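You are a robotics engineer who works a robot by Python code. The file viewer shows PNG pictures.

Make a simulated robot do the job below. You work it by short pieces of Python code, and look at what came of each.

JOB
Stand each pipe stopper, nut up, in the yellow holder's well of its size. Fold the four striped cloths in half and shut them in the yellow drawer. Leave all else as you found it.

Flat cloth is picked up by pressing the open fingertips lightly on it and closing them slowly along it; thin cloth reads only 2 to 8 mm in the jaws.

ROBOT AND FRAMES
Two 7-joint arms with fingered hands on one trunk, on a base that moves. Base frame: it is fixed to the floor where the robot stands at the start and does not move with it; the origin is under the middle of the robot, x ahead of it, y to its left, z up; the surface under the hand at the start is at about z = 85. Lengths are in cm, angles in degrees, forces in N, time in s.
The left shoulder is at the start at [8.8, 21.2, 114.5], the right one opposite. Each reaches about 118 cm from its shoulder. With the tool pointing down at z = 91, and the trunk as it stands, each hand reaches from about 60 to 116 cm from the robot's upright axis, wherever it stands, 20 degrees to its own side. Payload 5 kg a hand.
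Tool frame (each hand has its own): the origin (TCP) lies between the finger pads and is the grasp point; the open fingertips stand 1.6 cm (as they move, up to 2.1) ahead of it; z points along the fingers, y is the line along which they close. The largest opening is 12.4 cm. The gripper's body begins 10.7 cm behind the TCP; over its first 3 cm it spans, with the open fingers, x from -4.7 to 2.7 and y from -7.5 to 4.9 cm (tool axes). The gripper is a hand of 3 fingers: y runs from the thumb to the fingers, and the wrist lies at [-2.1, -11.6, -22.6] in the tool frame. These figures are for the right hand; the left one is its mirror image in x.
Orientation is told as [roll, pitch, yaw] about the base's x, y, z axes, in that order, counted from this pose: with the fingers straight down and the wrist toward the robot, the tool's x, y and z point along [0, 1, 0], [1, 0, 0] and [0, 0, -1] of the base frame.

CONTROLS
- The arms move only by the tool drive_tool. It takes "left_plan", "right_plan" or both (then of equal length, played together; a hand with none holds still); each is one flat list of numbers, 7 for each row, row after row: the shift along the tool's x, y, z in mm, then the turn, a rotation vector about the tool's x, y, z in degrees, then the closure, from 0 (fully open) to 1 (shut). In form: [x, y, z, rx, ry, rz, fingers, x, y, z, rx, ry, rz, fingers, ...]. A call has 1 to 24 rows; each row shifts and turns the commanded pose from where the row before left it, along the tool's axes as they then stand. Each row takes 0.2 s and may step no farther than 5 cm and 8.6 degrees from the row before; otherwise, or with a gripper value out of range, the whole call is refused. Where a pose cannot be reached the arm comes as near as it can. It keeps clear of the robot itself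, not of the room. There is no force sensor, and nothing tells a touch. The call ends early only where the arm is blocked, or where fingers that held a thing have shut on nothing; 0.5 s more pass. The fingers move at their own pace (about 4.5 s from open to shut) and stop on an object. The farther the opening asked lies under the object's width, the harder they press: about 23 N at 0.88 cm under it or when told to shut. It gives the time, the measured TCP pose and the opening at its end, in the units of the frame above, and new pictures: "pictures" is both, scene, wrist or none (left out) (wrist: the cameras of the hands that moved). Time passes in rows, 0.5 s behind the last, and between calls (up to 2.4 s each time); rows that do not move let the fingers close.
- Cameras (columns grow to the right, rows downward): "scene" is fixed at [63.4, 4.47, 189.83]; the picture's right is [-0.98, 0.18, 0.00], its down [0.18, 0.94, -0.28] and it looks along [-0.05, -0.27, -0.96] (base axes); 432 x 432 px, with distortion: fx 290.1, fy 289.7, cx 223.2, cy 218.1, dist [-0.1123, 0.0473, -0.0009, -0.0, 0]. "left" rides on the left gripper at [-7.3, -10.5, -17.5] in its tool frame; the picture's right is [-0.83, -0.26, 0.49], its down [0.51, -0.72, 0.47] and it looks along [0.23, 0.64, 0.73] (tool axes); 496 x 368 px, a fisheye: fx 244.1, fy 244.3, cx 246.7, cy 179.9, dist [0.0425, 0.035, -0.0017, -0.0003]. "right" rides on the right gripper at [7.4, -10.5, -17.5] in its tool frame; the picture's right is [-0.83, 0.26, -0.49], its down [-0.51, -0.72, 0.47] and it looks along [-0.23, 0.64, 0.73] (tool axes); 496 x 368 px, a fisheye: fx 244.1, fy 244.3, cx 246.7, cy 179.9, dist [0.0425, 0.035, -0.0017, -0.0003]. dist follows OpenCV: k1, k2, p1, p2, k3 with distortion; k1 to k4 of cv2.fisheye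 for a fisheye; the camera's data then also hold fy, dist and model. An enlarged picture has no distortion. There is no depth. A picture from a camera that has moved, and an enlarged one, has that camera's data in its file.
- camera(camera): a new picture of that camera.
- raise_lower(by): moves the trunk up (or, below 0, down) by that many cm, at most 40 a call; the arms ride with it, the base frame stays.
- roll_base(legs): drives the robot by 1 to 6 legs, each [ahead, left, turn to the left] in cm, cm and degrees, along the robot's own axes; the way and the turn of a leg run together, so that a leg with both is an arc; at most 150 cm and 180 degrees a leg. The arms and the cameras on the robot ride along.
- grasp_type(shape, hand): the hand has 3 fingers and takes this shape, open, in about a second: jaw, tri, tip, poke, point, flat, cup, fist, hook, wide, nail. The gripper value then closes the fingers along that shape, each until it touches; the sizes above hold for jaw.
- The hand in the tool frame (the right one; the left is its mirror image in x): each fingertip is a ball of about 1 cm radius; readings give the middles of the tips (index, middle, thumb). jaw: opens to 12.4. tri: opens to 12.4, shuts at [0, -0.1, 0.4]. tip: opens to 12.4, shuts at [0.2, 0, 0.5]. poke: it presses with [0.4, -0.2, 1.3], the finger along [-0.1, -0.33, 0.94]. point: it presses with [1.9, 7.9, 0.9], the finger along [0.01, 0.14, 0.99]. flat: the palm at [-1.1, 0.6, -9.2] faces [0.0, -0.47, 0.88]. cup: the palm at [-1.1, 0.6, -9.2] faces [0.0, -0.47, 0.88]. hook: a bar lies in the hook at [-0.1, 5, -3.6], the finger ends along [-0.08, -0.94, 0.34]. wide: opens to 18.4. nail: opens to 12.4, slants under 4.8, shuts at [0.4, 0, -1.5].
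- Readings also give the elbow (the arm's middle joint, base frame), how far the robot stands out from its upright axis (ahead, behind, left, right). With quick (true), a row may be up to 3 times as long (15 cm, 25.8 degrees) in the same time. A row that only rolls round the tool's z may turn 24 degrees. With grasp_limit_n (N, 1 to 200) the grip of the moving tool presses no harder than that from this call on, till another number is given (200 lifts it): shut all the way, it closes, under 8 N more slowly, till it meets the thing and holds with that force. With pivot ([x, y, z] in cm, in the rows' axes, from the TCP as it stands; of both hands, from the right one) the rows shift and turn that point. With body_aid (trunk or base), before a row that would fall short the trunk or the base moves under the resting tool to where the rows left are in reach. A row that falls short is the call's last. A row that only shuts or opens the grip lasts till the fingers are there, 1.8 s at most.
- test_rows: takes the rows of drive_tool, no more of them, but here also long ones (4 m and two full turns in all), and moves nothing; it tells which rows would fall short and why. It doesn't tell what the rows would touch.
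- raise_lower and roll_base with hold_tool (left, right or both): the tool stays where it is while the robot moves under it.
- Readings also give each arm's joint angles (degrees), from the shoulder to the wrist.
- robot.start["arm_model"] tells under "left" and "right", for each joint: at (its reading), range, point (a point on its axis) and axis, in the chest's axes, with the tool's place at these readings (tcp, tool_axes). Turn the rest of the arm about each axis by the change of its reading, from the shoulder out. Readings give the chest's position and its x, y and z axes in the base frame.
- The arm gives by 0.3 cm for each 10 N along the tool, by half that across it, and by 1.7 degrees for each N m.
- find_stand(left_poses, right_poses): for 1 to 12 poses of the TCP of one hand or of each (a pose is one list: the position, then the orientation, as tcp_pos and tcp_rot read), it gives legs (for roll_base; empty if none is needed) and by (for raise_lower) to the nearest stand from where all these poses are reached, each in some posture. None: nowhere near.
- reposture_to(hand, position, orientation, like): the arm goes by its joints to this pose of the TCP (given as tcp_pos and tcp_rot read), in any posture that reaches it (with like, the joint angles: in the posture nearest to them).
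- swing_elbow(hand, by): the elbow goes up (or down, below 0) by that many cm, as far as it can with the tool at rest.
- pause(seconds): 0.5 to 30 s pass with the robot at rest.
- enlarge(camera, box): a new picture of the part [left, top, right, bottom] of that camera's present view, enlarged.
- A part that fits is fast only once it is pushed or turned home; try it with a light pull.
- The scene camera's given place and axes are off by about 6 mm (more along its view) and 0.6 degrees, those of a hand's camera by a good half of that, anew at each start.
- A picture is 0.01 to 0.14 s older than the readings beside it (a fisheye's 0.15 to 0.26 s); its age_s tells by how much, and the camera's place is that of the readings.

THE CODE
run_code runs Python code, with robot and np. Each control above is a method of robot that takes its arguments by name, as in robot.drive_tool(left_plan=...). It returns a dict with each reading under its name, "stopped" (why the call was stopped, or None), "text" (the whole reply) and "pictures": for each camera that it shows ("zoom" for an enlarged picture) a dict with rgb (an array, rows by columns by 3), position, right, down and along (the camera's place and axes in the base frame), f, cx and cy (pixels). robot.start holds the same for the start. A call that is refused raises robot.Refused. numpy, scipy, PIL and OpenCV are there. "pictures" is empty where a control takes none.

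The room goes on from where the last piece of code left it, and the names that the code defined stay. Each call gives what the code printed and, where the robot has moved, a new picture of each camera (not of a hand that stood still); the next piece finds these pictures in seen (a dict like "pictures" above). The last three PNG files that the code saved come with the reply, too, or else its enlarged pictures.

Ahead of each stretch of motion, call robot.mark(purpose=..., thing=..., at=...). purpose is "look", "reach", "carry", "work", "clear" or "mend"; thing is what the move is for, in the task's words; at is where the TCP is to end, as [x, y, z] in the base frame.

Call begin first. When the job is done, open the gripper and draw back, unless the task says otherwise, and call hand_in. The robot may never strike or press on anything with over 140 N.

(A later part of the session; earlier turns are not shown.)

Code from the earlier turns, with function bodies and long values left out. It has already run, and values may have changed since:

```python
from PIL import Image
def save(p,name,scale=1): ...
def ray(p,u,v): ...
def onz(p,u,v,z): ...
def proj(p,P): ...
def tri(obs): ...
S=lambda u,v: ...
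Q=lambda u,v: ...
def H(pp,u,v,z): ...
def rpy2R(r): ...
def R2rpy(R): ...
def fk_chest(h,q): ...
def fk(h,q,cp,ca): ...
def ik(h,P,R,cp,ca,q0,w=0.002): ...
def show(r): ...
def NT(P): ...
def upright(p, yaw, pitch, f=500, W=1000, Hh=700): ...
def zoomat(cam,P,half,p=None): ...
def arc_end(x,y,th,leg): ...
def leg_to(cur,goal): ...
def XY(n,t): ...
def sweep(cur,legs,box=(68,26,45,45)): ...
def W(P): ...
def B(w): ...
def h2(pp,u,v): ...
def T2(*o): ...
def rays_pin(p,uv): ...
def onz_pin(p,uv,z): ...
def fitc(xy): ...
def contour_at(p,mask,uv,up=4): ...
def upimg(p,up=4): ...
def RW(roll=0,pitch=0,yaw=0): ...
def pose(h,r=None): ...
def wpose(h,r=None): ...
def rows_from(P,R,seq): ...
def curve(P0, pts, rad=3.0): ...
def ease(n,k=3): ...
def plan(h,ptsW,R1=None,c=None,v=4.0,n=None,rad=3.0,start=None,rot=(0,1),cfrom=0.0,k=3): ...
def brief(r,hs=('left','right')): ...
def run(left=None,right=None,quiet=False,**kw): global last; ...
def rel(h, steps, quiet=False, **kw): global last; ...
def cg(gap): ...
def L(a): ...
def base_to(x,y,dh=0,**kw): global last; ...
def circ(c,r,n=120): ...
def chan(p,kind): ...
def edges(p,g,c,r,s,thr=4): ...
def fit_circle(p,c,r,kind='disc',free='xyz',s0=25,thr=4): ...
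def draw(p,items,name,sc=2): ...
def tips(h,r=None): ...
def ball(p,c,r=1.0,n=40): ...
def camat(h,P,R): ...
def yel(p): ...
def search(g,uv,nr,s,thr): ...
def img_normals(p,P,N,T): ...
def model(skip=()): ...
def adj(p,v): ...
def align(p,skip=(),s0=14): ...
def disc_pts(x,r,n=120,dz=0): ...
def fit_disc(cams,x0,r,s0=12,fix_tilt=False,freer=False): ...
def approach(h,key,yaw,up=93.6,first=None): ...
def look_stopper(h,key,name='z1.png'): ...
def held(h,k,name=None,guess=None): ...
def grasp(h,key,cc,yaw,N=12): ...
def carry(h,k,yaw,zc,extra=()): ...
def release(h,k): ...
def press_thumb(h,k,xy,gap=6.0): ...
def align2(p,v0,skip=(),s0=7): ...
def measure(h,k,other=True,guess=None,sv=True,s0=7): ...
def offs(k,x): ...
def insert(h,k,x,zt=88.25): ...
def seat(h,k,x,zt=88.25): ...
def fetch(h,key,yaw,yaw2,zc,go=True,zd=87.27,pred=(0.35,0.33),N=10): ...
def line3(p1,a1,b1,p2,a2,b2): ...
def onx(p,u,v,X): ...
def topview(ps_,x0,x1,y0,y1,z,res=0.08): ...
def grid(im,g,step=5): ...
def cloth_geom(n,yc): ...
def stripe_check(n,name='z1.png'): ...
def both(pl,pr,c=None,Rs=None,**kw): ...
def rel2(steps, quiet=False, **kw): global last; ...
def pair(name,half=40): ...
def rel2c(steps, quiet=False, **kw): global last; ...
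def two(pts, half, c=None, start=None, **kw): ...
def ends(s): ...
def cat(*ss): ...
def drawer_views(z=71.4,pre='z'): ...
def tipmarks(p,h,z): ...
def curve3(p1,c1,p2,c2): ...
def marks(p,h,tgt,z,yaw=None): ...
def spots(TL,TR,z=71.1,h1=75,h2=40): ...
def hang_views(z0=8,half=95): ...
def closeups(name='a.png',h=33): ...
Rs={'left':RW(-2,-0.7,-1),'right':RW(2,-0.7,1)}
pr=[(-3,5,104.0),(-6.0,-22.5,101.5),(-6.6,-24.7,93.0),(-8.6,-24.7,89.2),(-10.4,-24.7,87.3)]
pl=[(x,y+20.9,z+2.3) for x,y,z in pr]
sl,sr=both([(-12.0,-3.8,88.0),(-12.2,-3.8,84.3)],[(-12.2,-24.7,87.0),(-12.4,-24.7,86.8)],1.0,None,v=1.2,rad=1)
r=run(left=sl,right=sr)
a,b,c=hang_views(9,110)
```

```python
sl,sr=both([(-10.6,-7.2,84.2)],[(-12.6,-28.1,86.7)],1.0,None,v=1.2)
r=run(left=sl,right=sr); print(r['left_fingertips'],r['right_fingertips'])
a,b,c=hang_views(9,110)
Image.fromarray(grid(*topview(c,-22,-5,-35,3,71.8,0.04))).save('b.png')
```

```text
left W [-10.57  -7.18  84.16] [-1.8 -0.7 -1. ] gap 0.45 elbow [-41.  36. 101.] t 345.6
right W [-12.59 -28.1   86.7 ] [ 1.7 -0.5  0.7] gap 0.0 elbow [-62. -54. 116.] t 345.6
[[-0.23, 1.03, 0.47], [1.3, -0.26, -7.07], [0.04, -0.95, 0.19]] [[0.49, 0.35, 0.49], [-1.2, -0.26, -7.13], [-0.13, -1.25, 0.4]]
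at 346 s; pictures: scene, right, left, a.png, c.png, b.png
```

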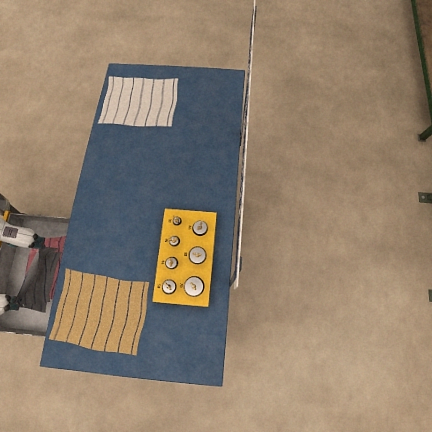

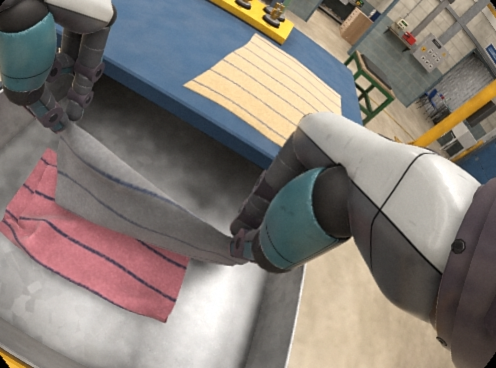

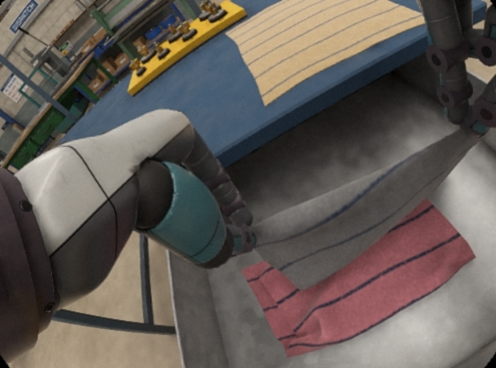

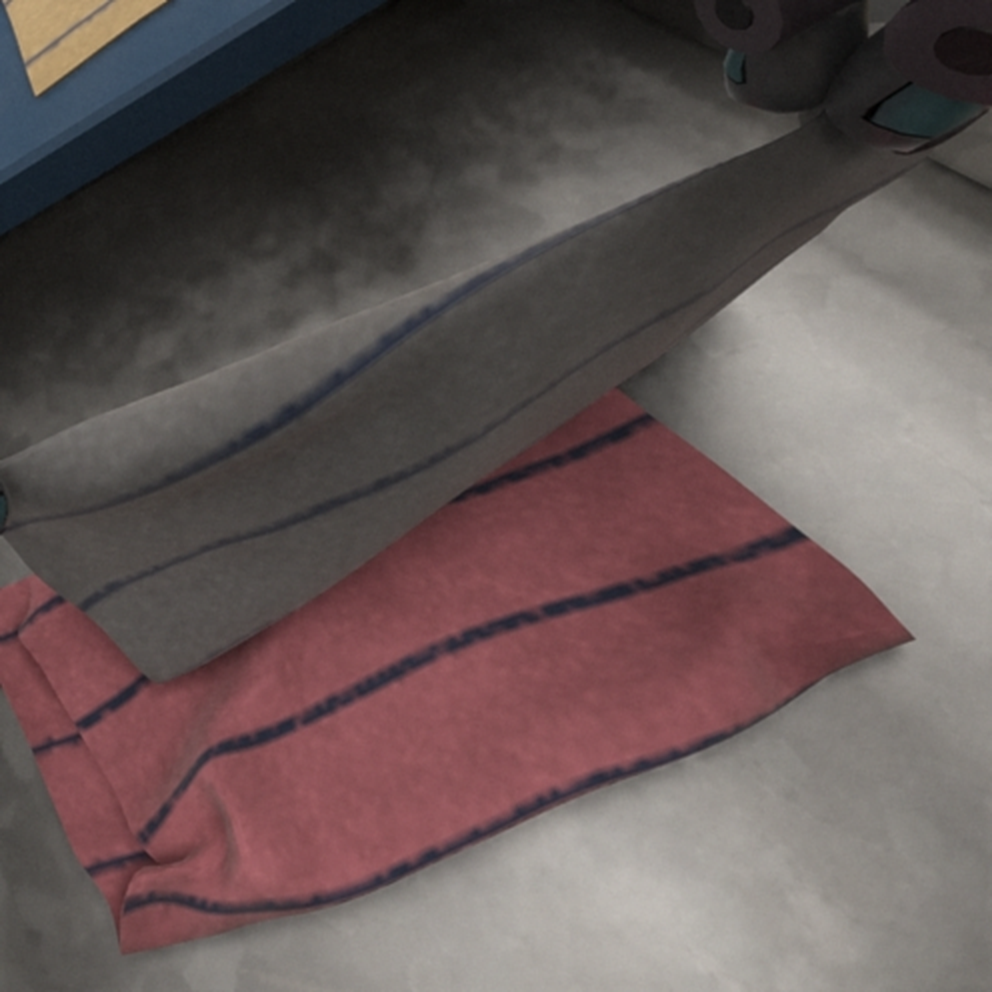

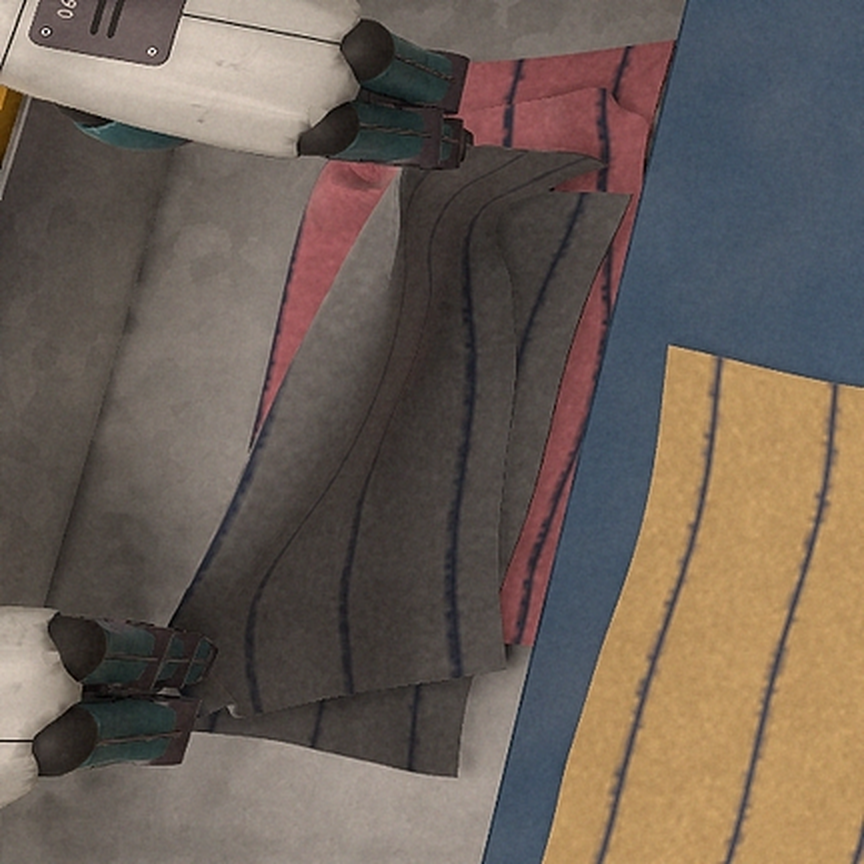

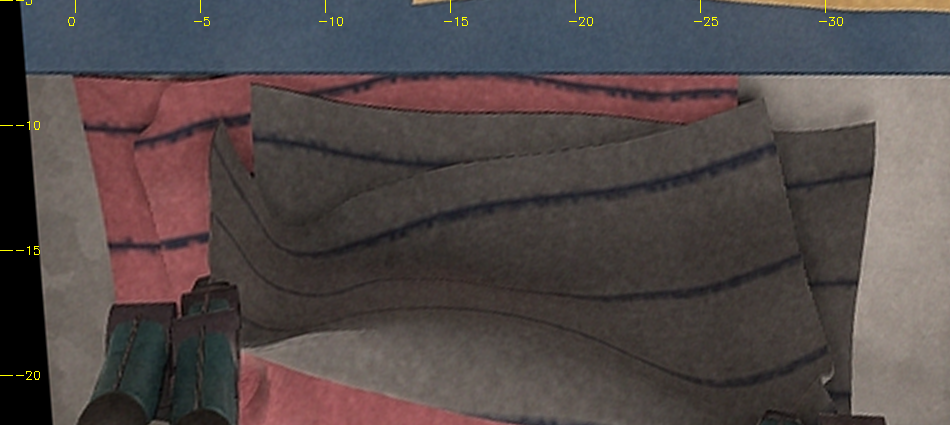

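```python
robot.mark(purpose='mend',thing='grey striped cloth',at=L(B([19.0,1.0,100.5])))
pl=[(-9.0,-6.0,100),(-5.0,-2,106.5),(18.0,20.5,107.0),(21.3,21.9,105.2),(19.4,21.9,103.0)]
pr=[(-9.5,-27.0,99.5),(-5.0,-23,105.0),(18.0,-0.5,106.0),(21.3,0.9,104.8),(20.5,0.9,103.0)]
sl,sr=both(pl,pr,1.0,None,v=3.6,rad=6,k=5)
print(len(sl))
r=run(left=sl,right=sr); print(r['left_fingertips'],r['right_fingertips'])
a,b,c=hang_views(10,110)
```

```text
22
left W [ 19.35  21.88 102.94] [-2.  -0.8 -0.8] gap 0.45 elbow [-31.  44. 117.] t 350.6
right W [ 20.47   0.97 103.02] [ 1.8 -0.5  0.8] gap 0.0 elbow [-30. -22. 119.] t 350.6
[[-0.23, 1.03, 0.47], [1.3, -0.26, -7.07], [0.04, -0.95, 0.19]] [[0.49, 0.35, 0.49], [-1.2, -0.26, -7.13], [-0.13, -1.25, 0.4]]
at 351 s; pictures: scene, right, left, a.png, b.png, c.png
```

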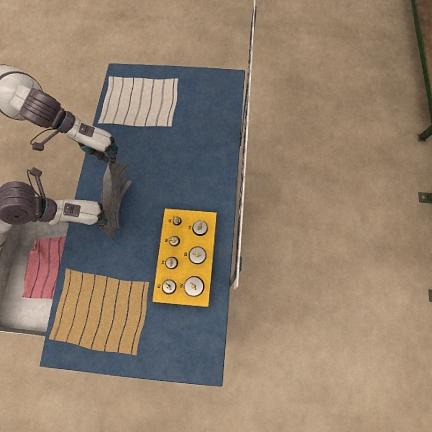

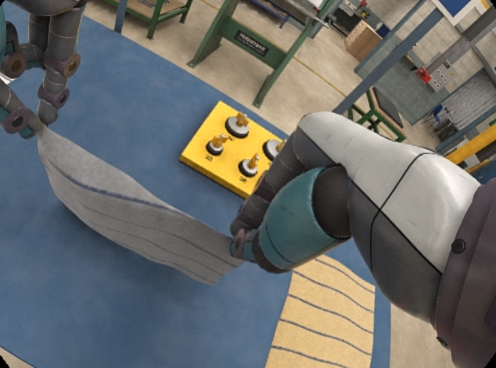

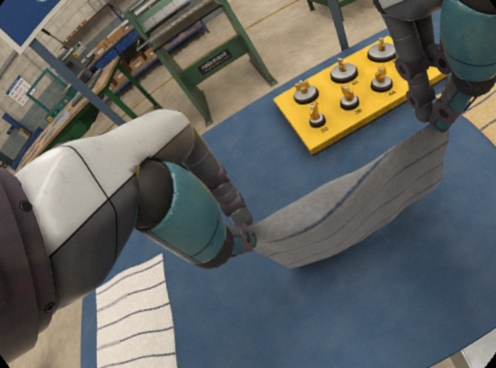

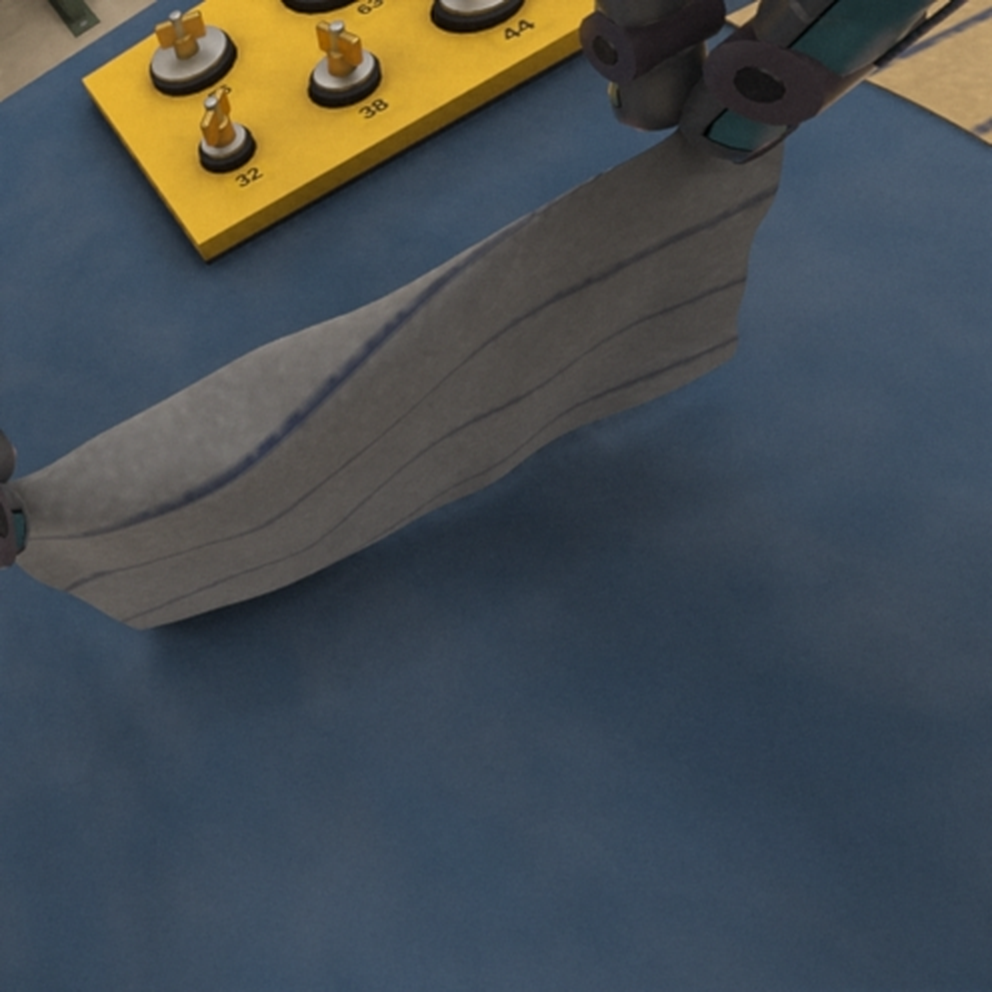

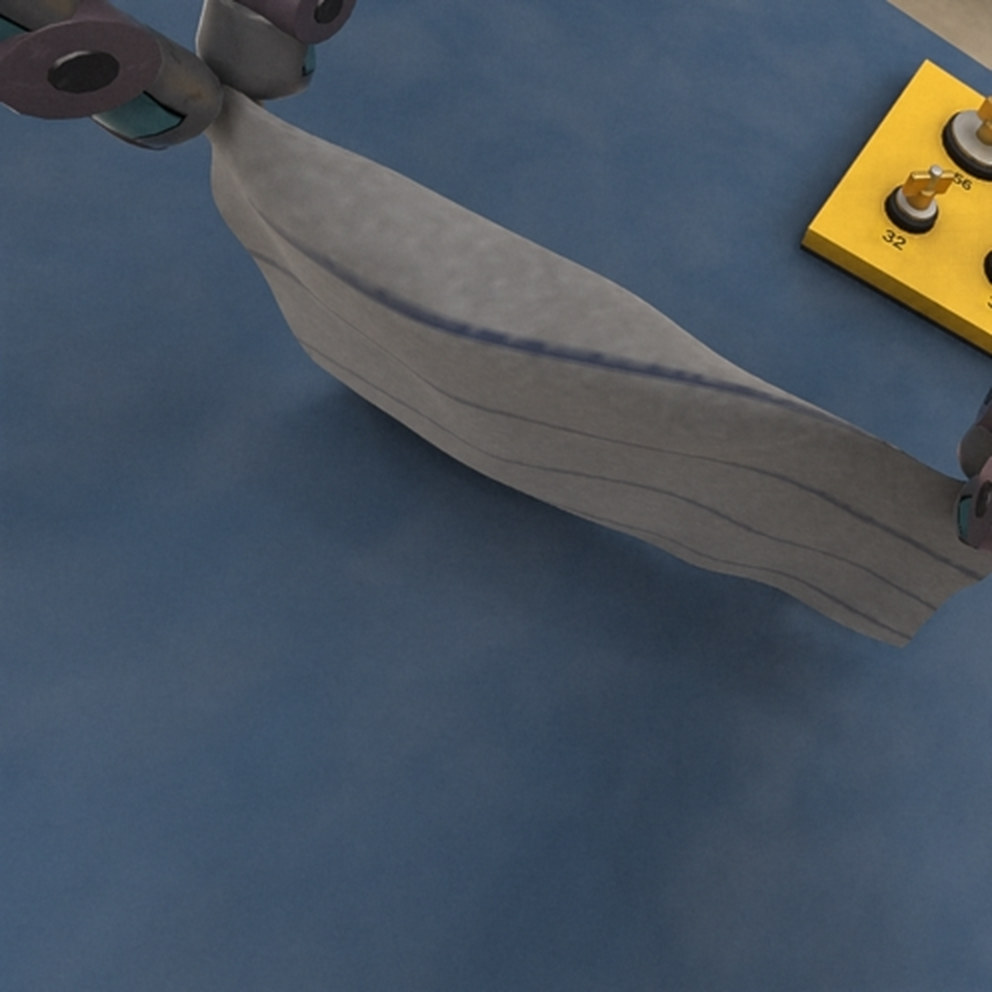

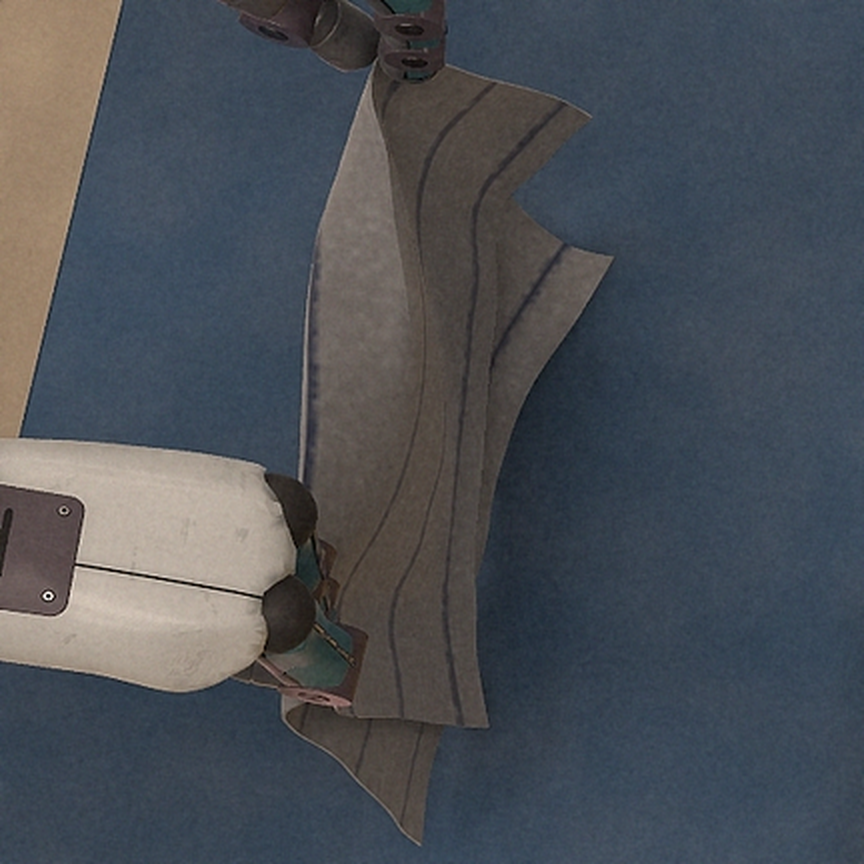

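```python
sl,sr=both([(19.2,21.9,101.0),(20.3,21.9,98.0)],[(20.6,0.95,102.2),(18.6,0.95,100.0)],1.0,None,v=1.3,rad=1)
r=run(left=sl,right=sr); print(r['left_fingertips'],r['right_fingertips'])
a,b,c=hang_views(9,110)
Image.fromarray(grid(*topview(c,8,28,-8,29,84.95,0.04))).save('b.png')
```

```text
left W [20.26 21.92 98.05] [-2.  -0.7 -0.8] gap 0.45 elbow [-32.  43. 115.] t 354.7
right W [18.59  0.95 99.99] [ 1.8 -0.5  0.8] gap 0.0 elbow [-31. -24. 116.] t 354.7
[[-0.23, 1.03, 0.47], [1.3, -0.26, -7.07], [0.04, -0.95, 0.19]] [[0.49, 0.35, 0.49], [-1.2, -0.26, -7.13], [-0.13, -1.25, 0.4]]
at 355 s; pictures: scene, right, left, a.png, c.png, b.png
```

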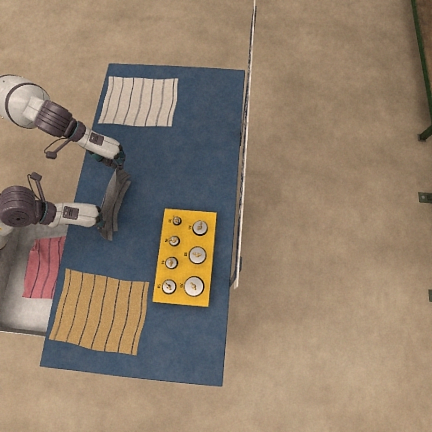

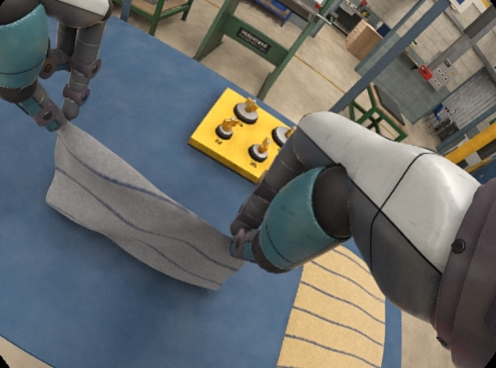

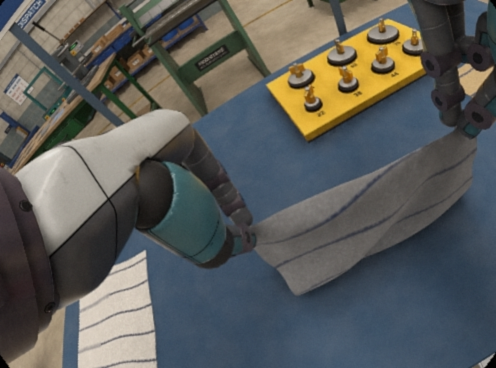

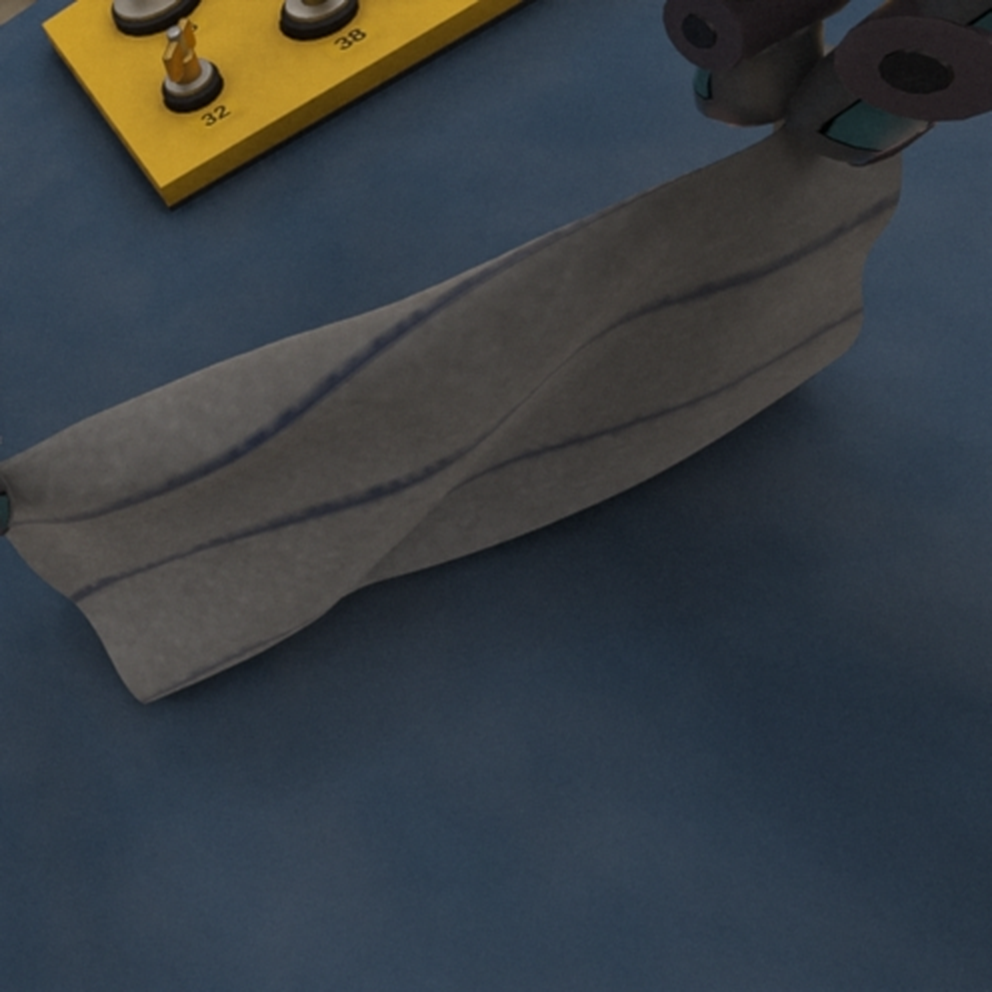

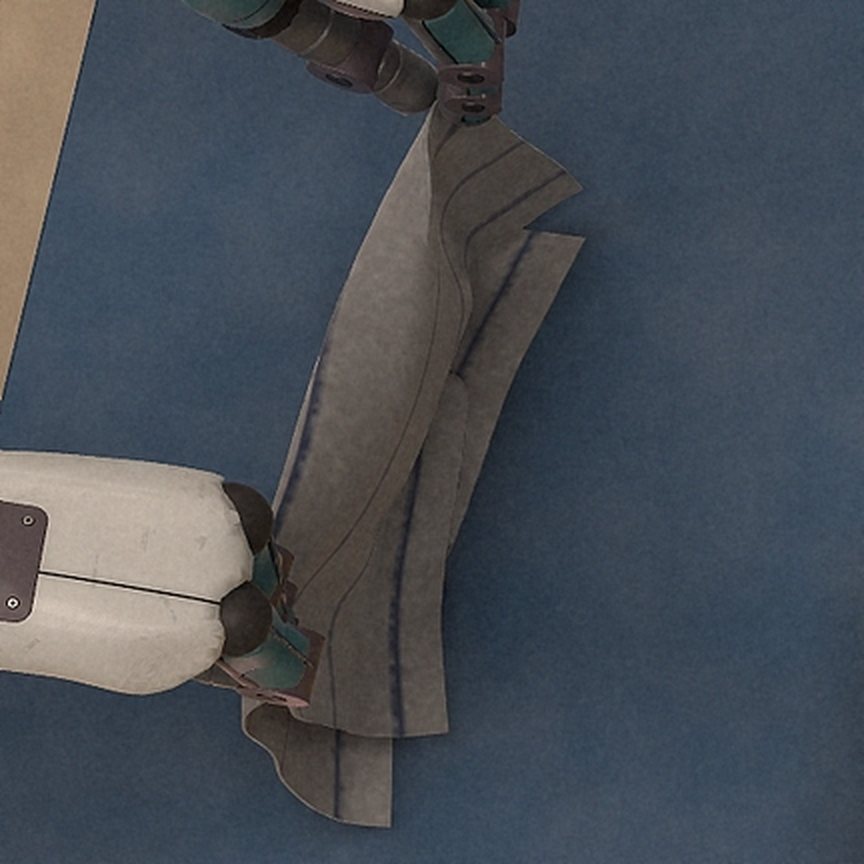

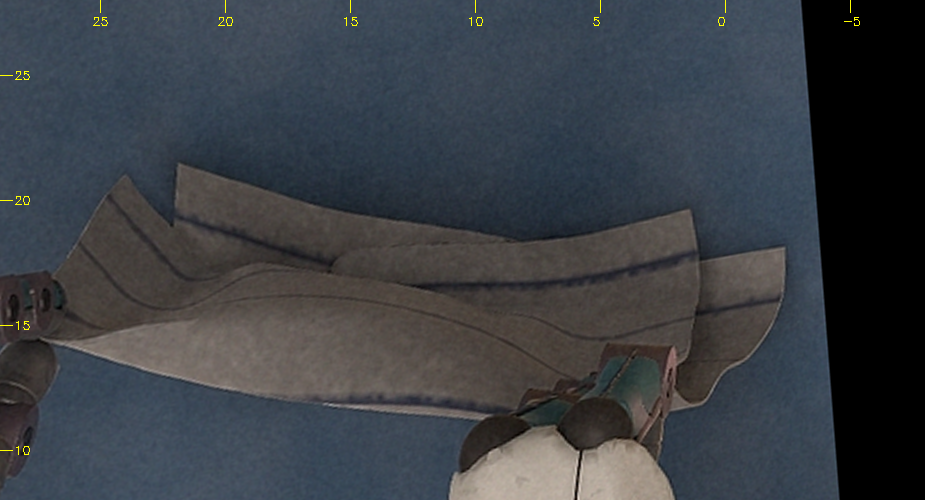

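```python
sl,sr=both([(20.8,21.8,100.5),(24.5,21.6,100.3),(23.0,21.6,98.0),(21.0,21.7,96.0)],[(18.8,0.95,101.3),(19.5,1.1,101.3),(18.3,1.1,99.8),(16.5,1.1,98.0)],1.0,None,v=1.5,rad=1.2)
print(len(sl))
r=run(left=sl,right=sr); print(r['left_fingertips'],r['right_fingertips'])
a,b,c=hang_views(8,110)
Image.fromarray(grid(*topview(c,8,28,-8,29,84.95,0.04))).save('b.png')
```

```text
10
left W [21.04 21.71 95.96] [-1.9 -0.8 -0.8] gap 0.45 elbow [-31.  42. 115.] t 359.6
right W [16.51  1.1  97.97] [ 1.8 -0.5  0.8] gap 0.0 elbow [-33. -25. 115.] t 359.6
[[-0.23, 1.03, 0.47], [1.3, -0.26, -7.07], [0.04, -0.95, 0.19]] [[0.49, 0.35, 0.49], [-1.2, -0.26, -7.13], [-0.13, -1.25, 0.4]]
at 360 s; pictures: scene, right, left, a.png, c.png, b.png
```

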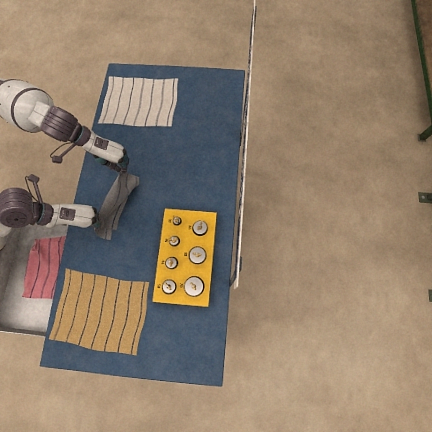

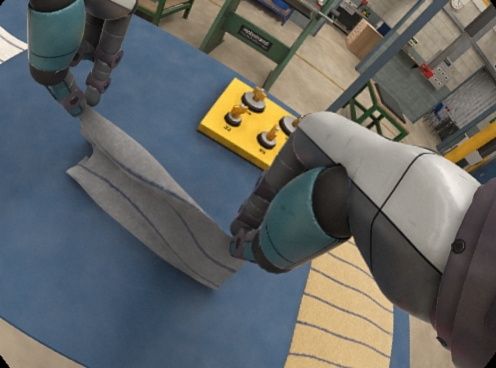

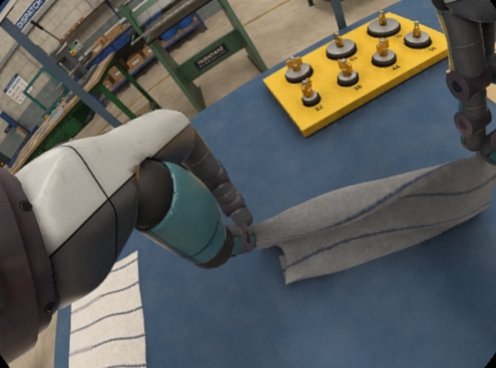

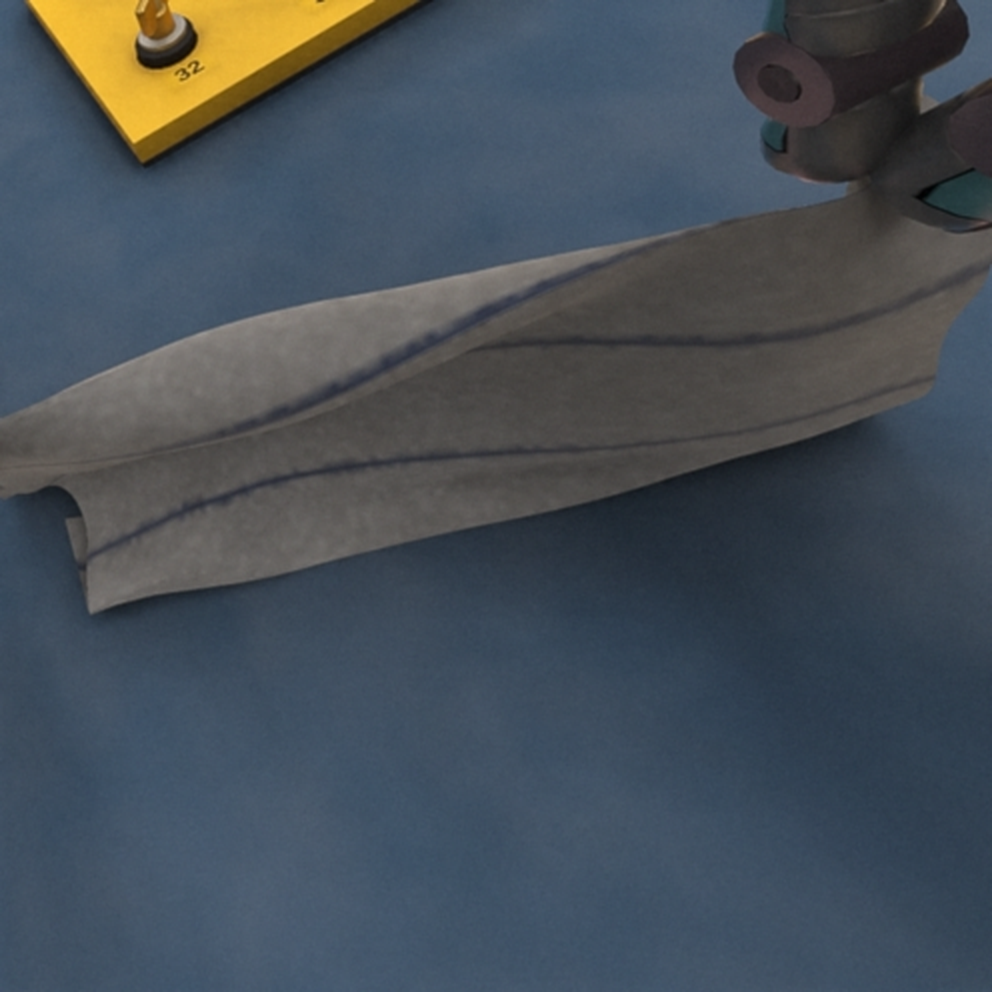

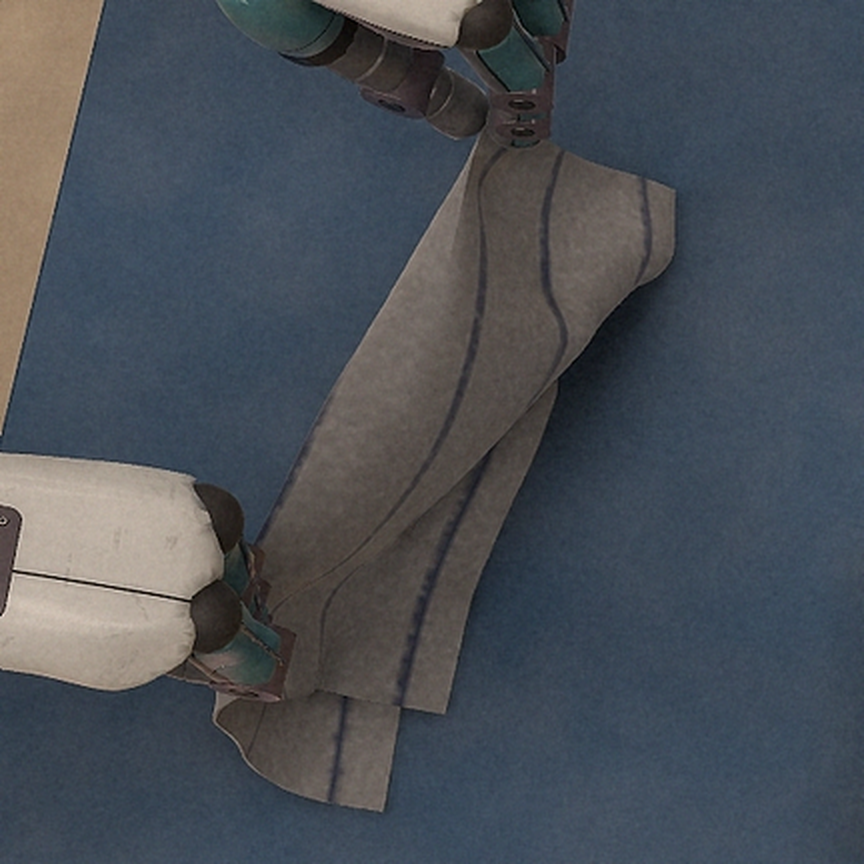

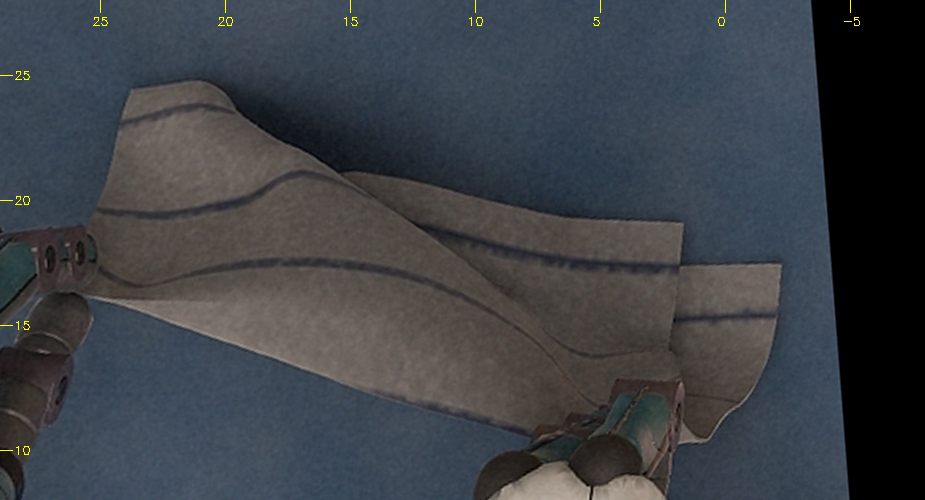

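```python
sl,sr=both([(16.5,21.8,93.2),(10.3,21.8,87.7)],[(13.0,1.1,94.8),(7.3,1.1,89.3)],1.0,None,v=2.0,rad=3)
r=run(left=sl,right=sr); print(r['left_fingertips'],r['right_fingertips'])
Pm=B([13,11.5,86]); c=zoomat('scene',Pm,45); save(c,'c.png',2)
Image.fromarray(grid(*topview(c,2,28,-8,29,85.1,0.04))).save('b.png')
b=zoomat('right',B([11,20,86]),60); a=zoomat('left',B([11,19,86]),95)
Image.fromarray(np.hstack([a['rgb'],b['rgb']])).resize((1400,700),Image.LANCZOS).save('a.png')
```

```text
left W [10.29 21.81 87.76] [-2.1 -0.8 -0.9] gap 0.45 elbow [-39.  49. 108.] t 364.4
right W [ 7.27  1.1  89.33] [ 1.8 -0.6  0.8] gap 0.0 elbow [-39. -30. 109.] t 364.4
[[-0.23, 1.03, 0.47], [1.3, -0.26, -7.07], [0.04, -0.95, 0.19]] [[0.49, 0.35, 0.49], [-1.2, -0.26, -7.13], [-0.13, -1.25, 0.4]]
at 364 s; pictures: scene, right, left, c.png, b.png, a.png
```

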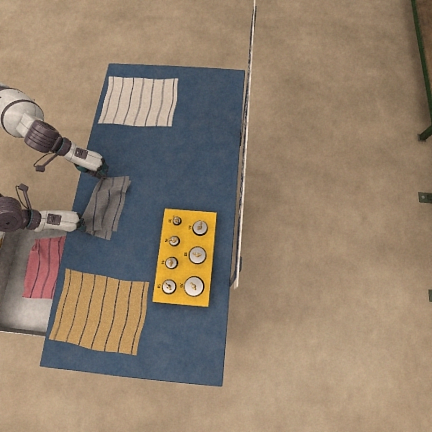

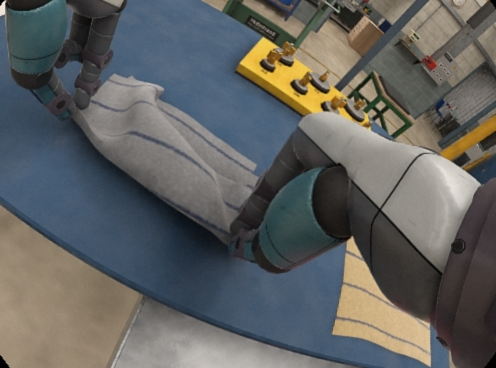

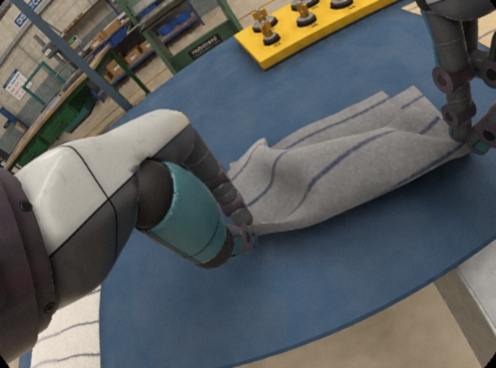

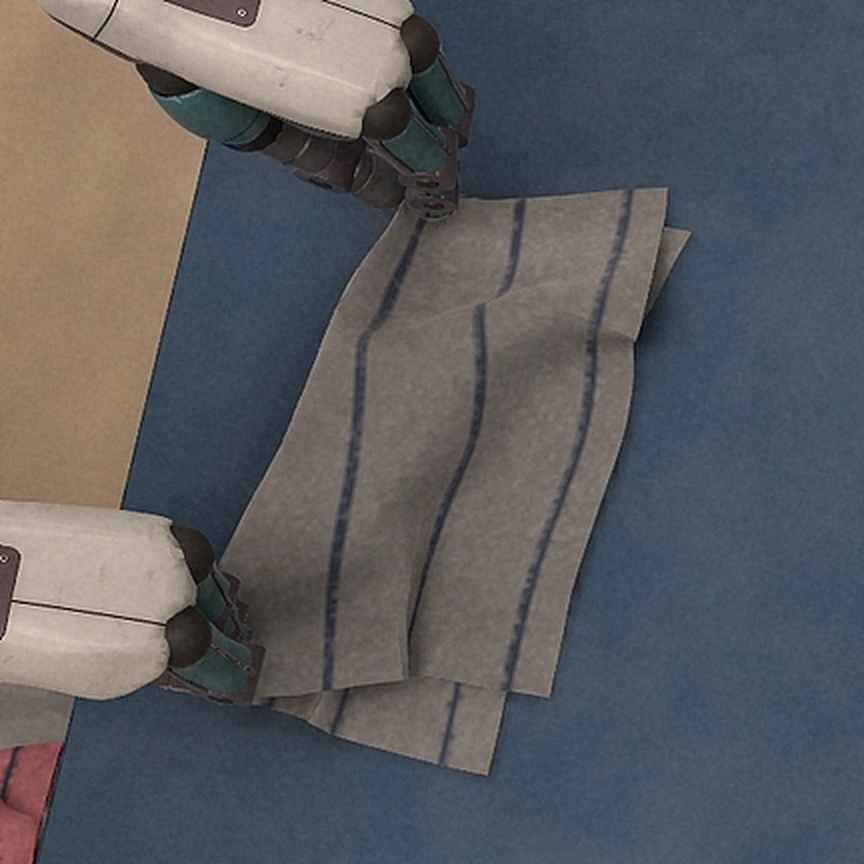

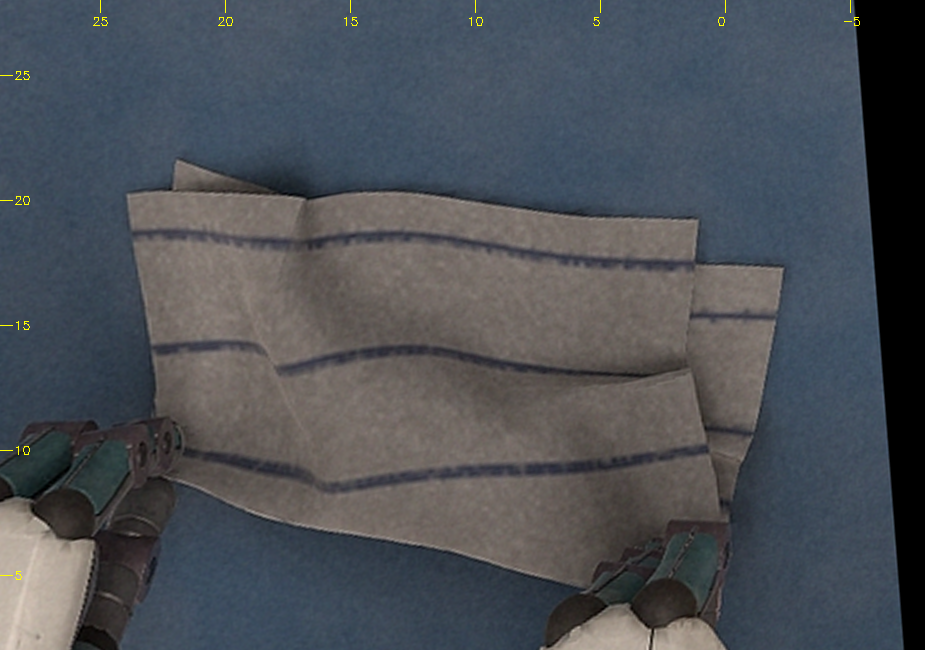

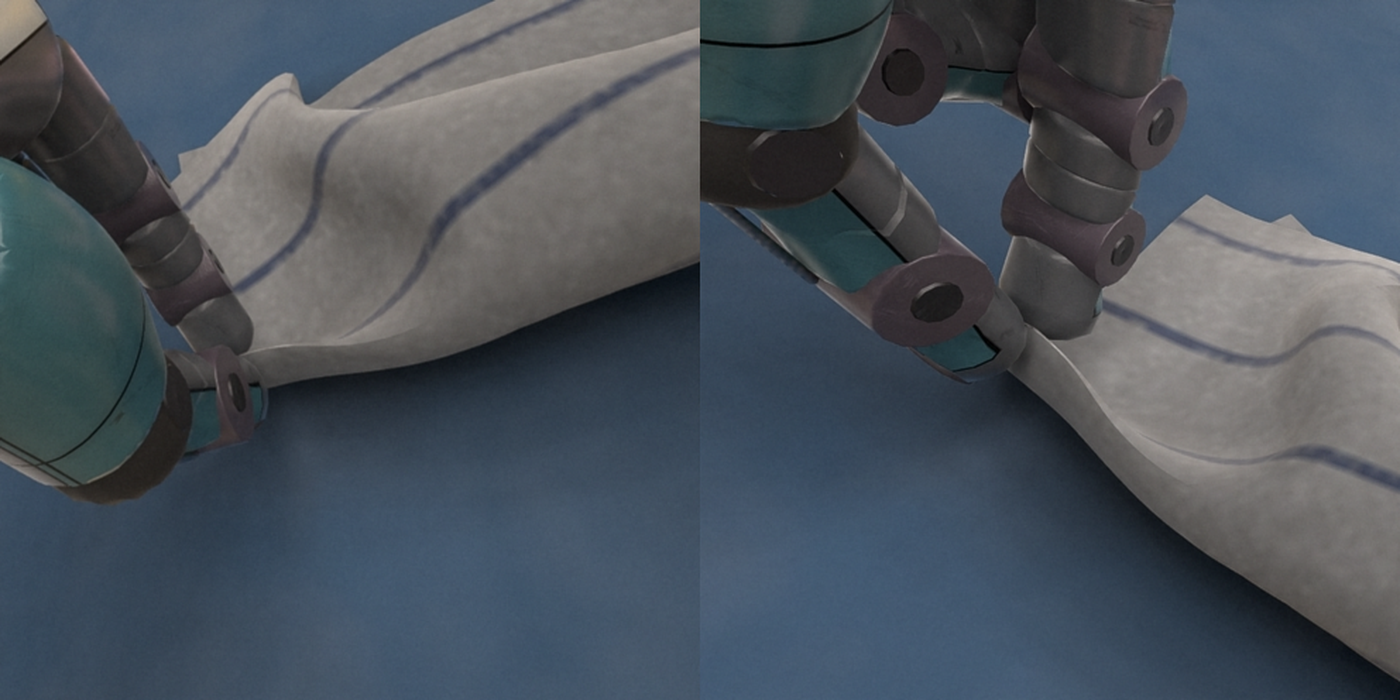

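```python
sl,sr=both([(10.0,21.0,87.3)],[(3.6,0.9,87.6)],1.0,None,v=1.2)
r=run(left=sl,right=sr); print(r['left_fingertips'],r['right_fingertips'])
Pm=B([13,11.5,86]); c=zoomat('scene',Pm,48); save(c,'c.png',2)
Image.fromarray(grid(*topview(c,0,26,-8,29,85.1,0.04))).save('b.png')
b=zoomat('right',B([12,16,86]),85); a=zoomat('left',B([11,12,86]),115)
Image.fromarray(np.hstack([a['rgb'],b['rgb']])).resize((1400,700),Image.LANCZOS).save('a.png')
```

```text
left W [10.   20.95 87.24] [-2.1 -0.7 -0.9] gap 0.45 elbow [-39.  48. 107.] t 365.9
right W [ 3.59  0.94 87.59] [ 1.8 -0.6  0.8] gap 0.0 elbow [-41. -32. 107.] t 365.9
[[-0.23, 1.03, 0.47], [1.3, -0.26, -7.07], [0.04, -0.95, 0.19]] [[0.49, 0.35, 0.49], [-1.2, -0.26, -7.13], [-0.13, -1.25, 0.4]]
at 368 s; pictures: scene, right, left, c.png, b.png, a.png
```

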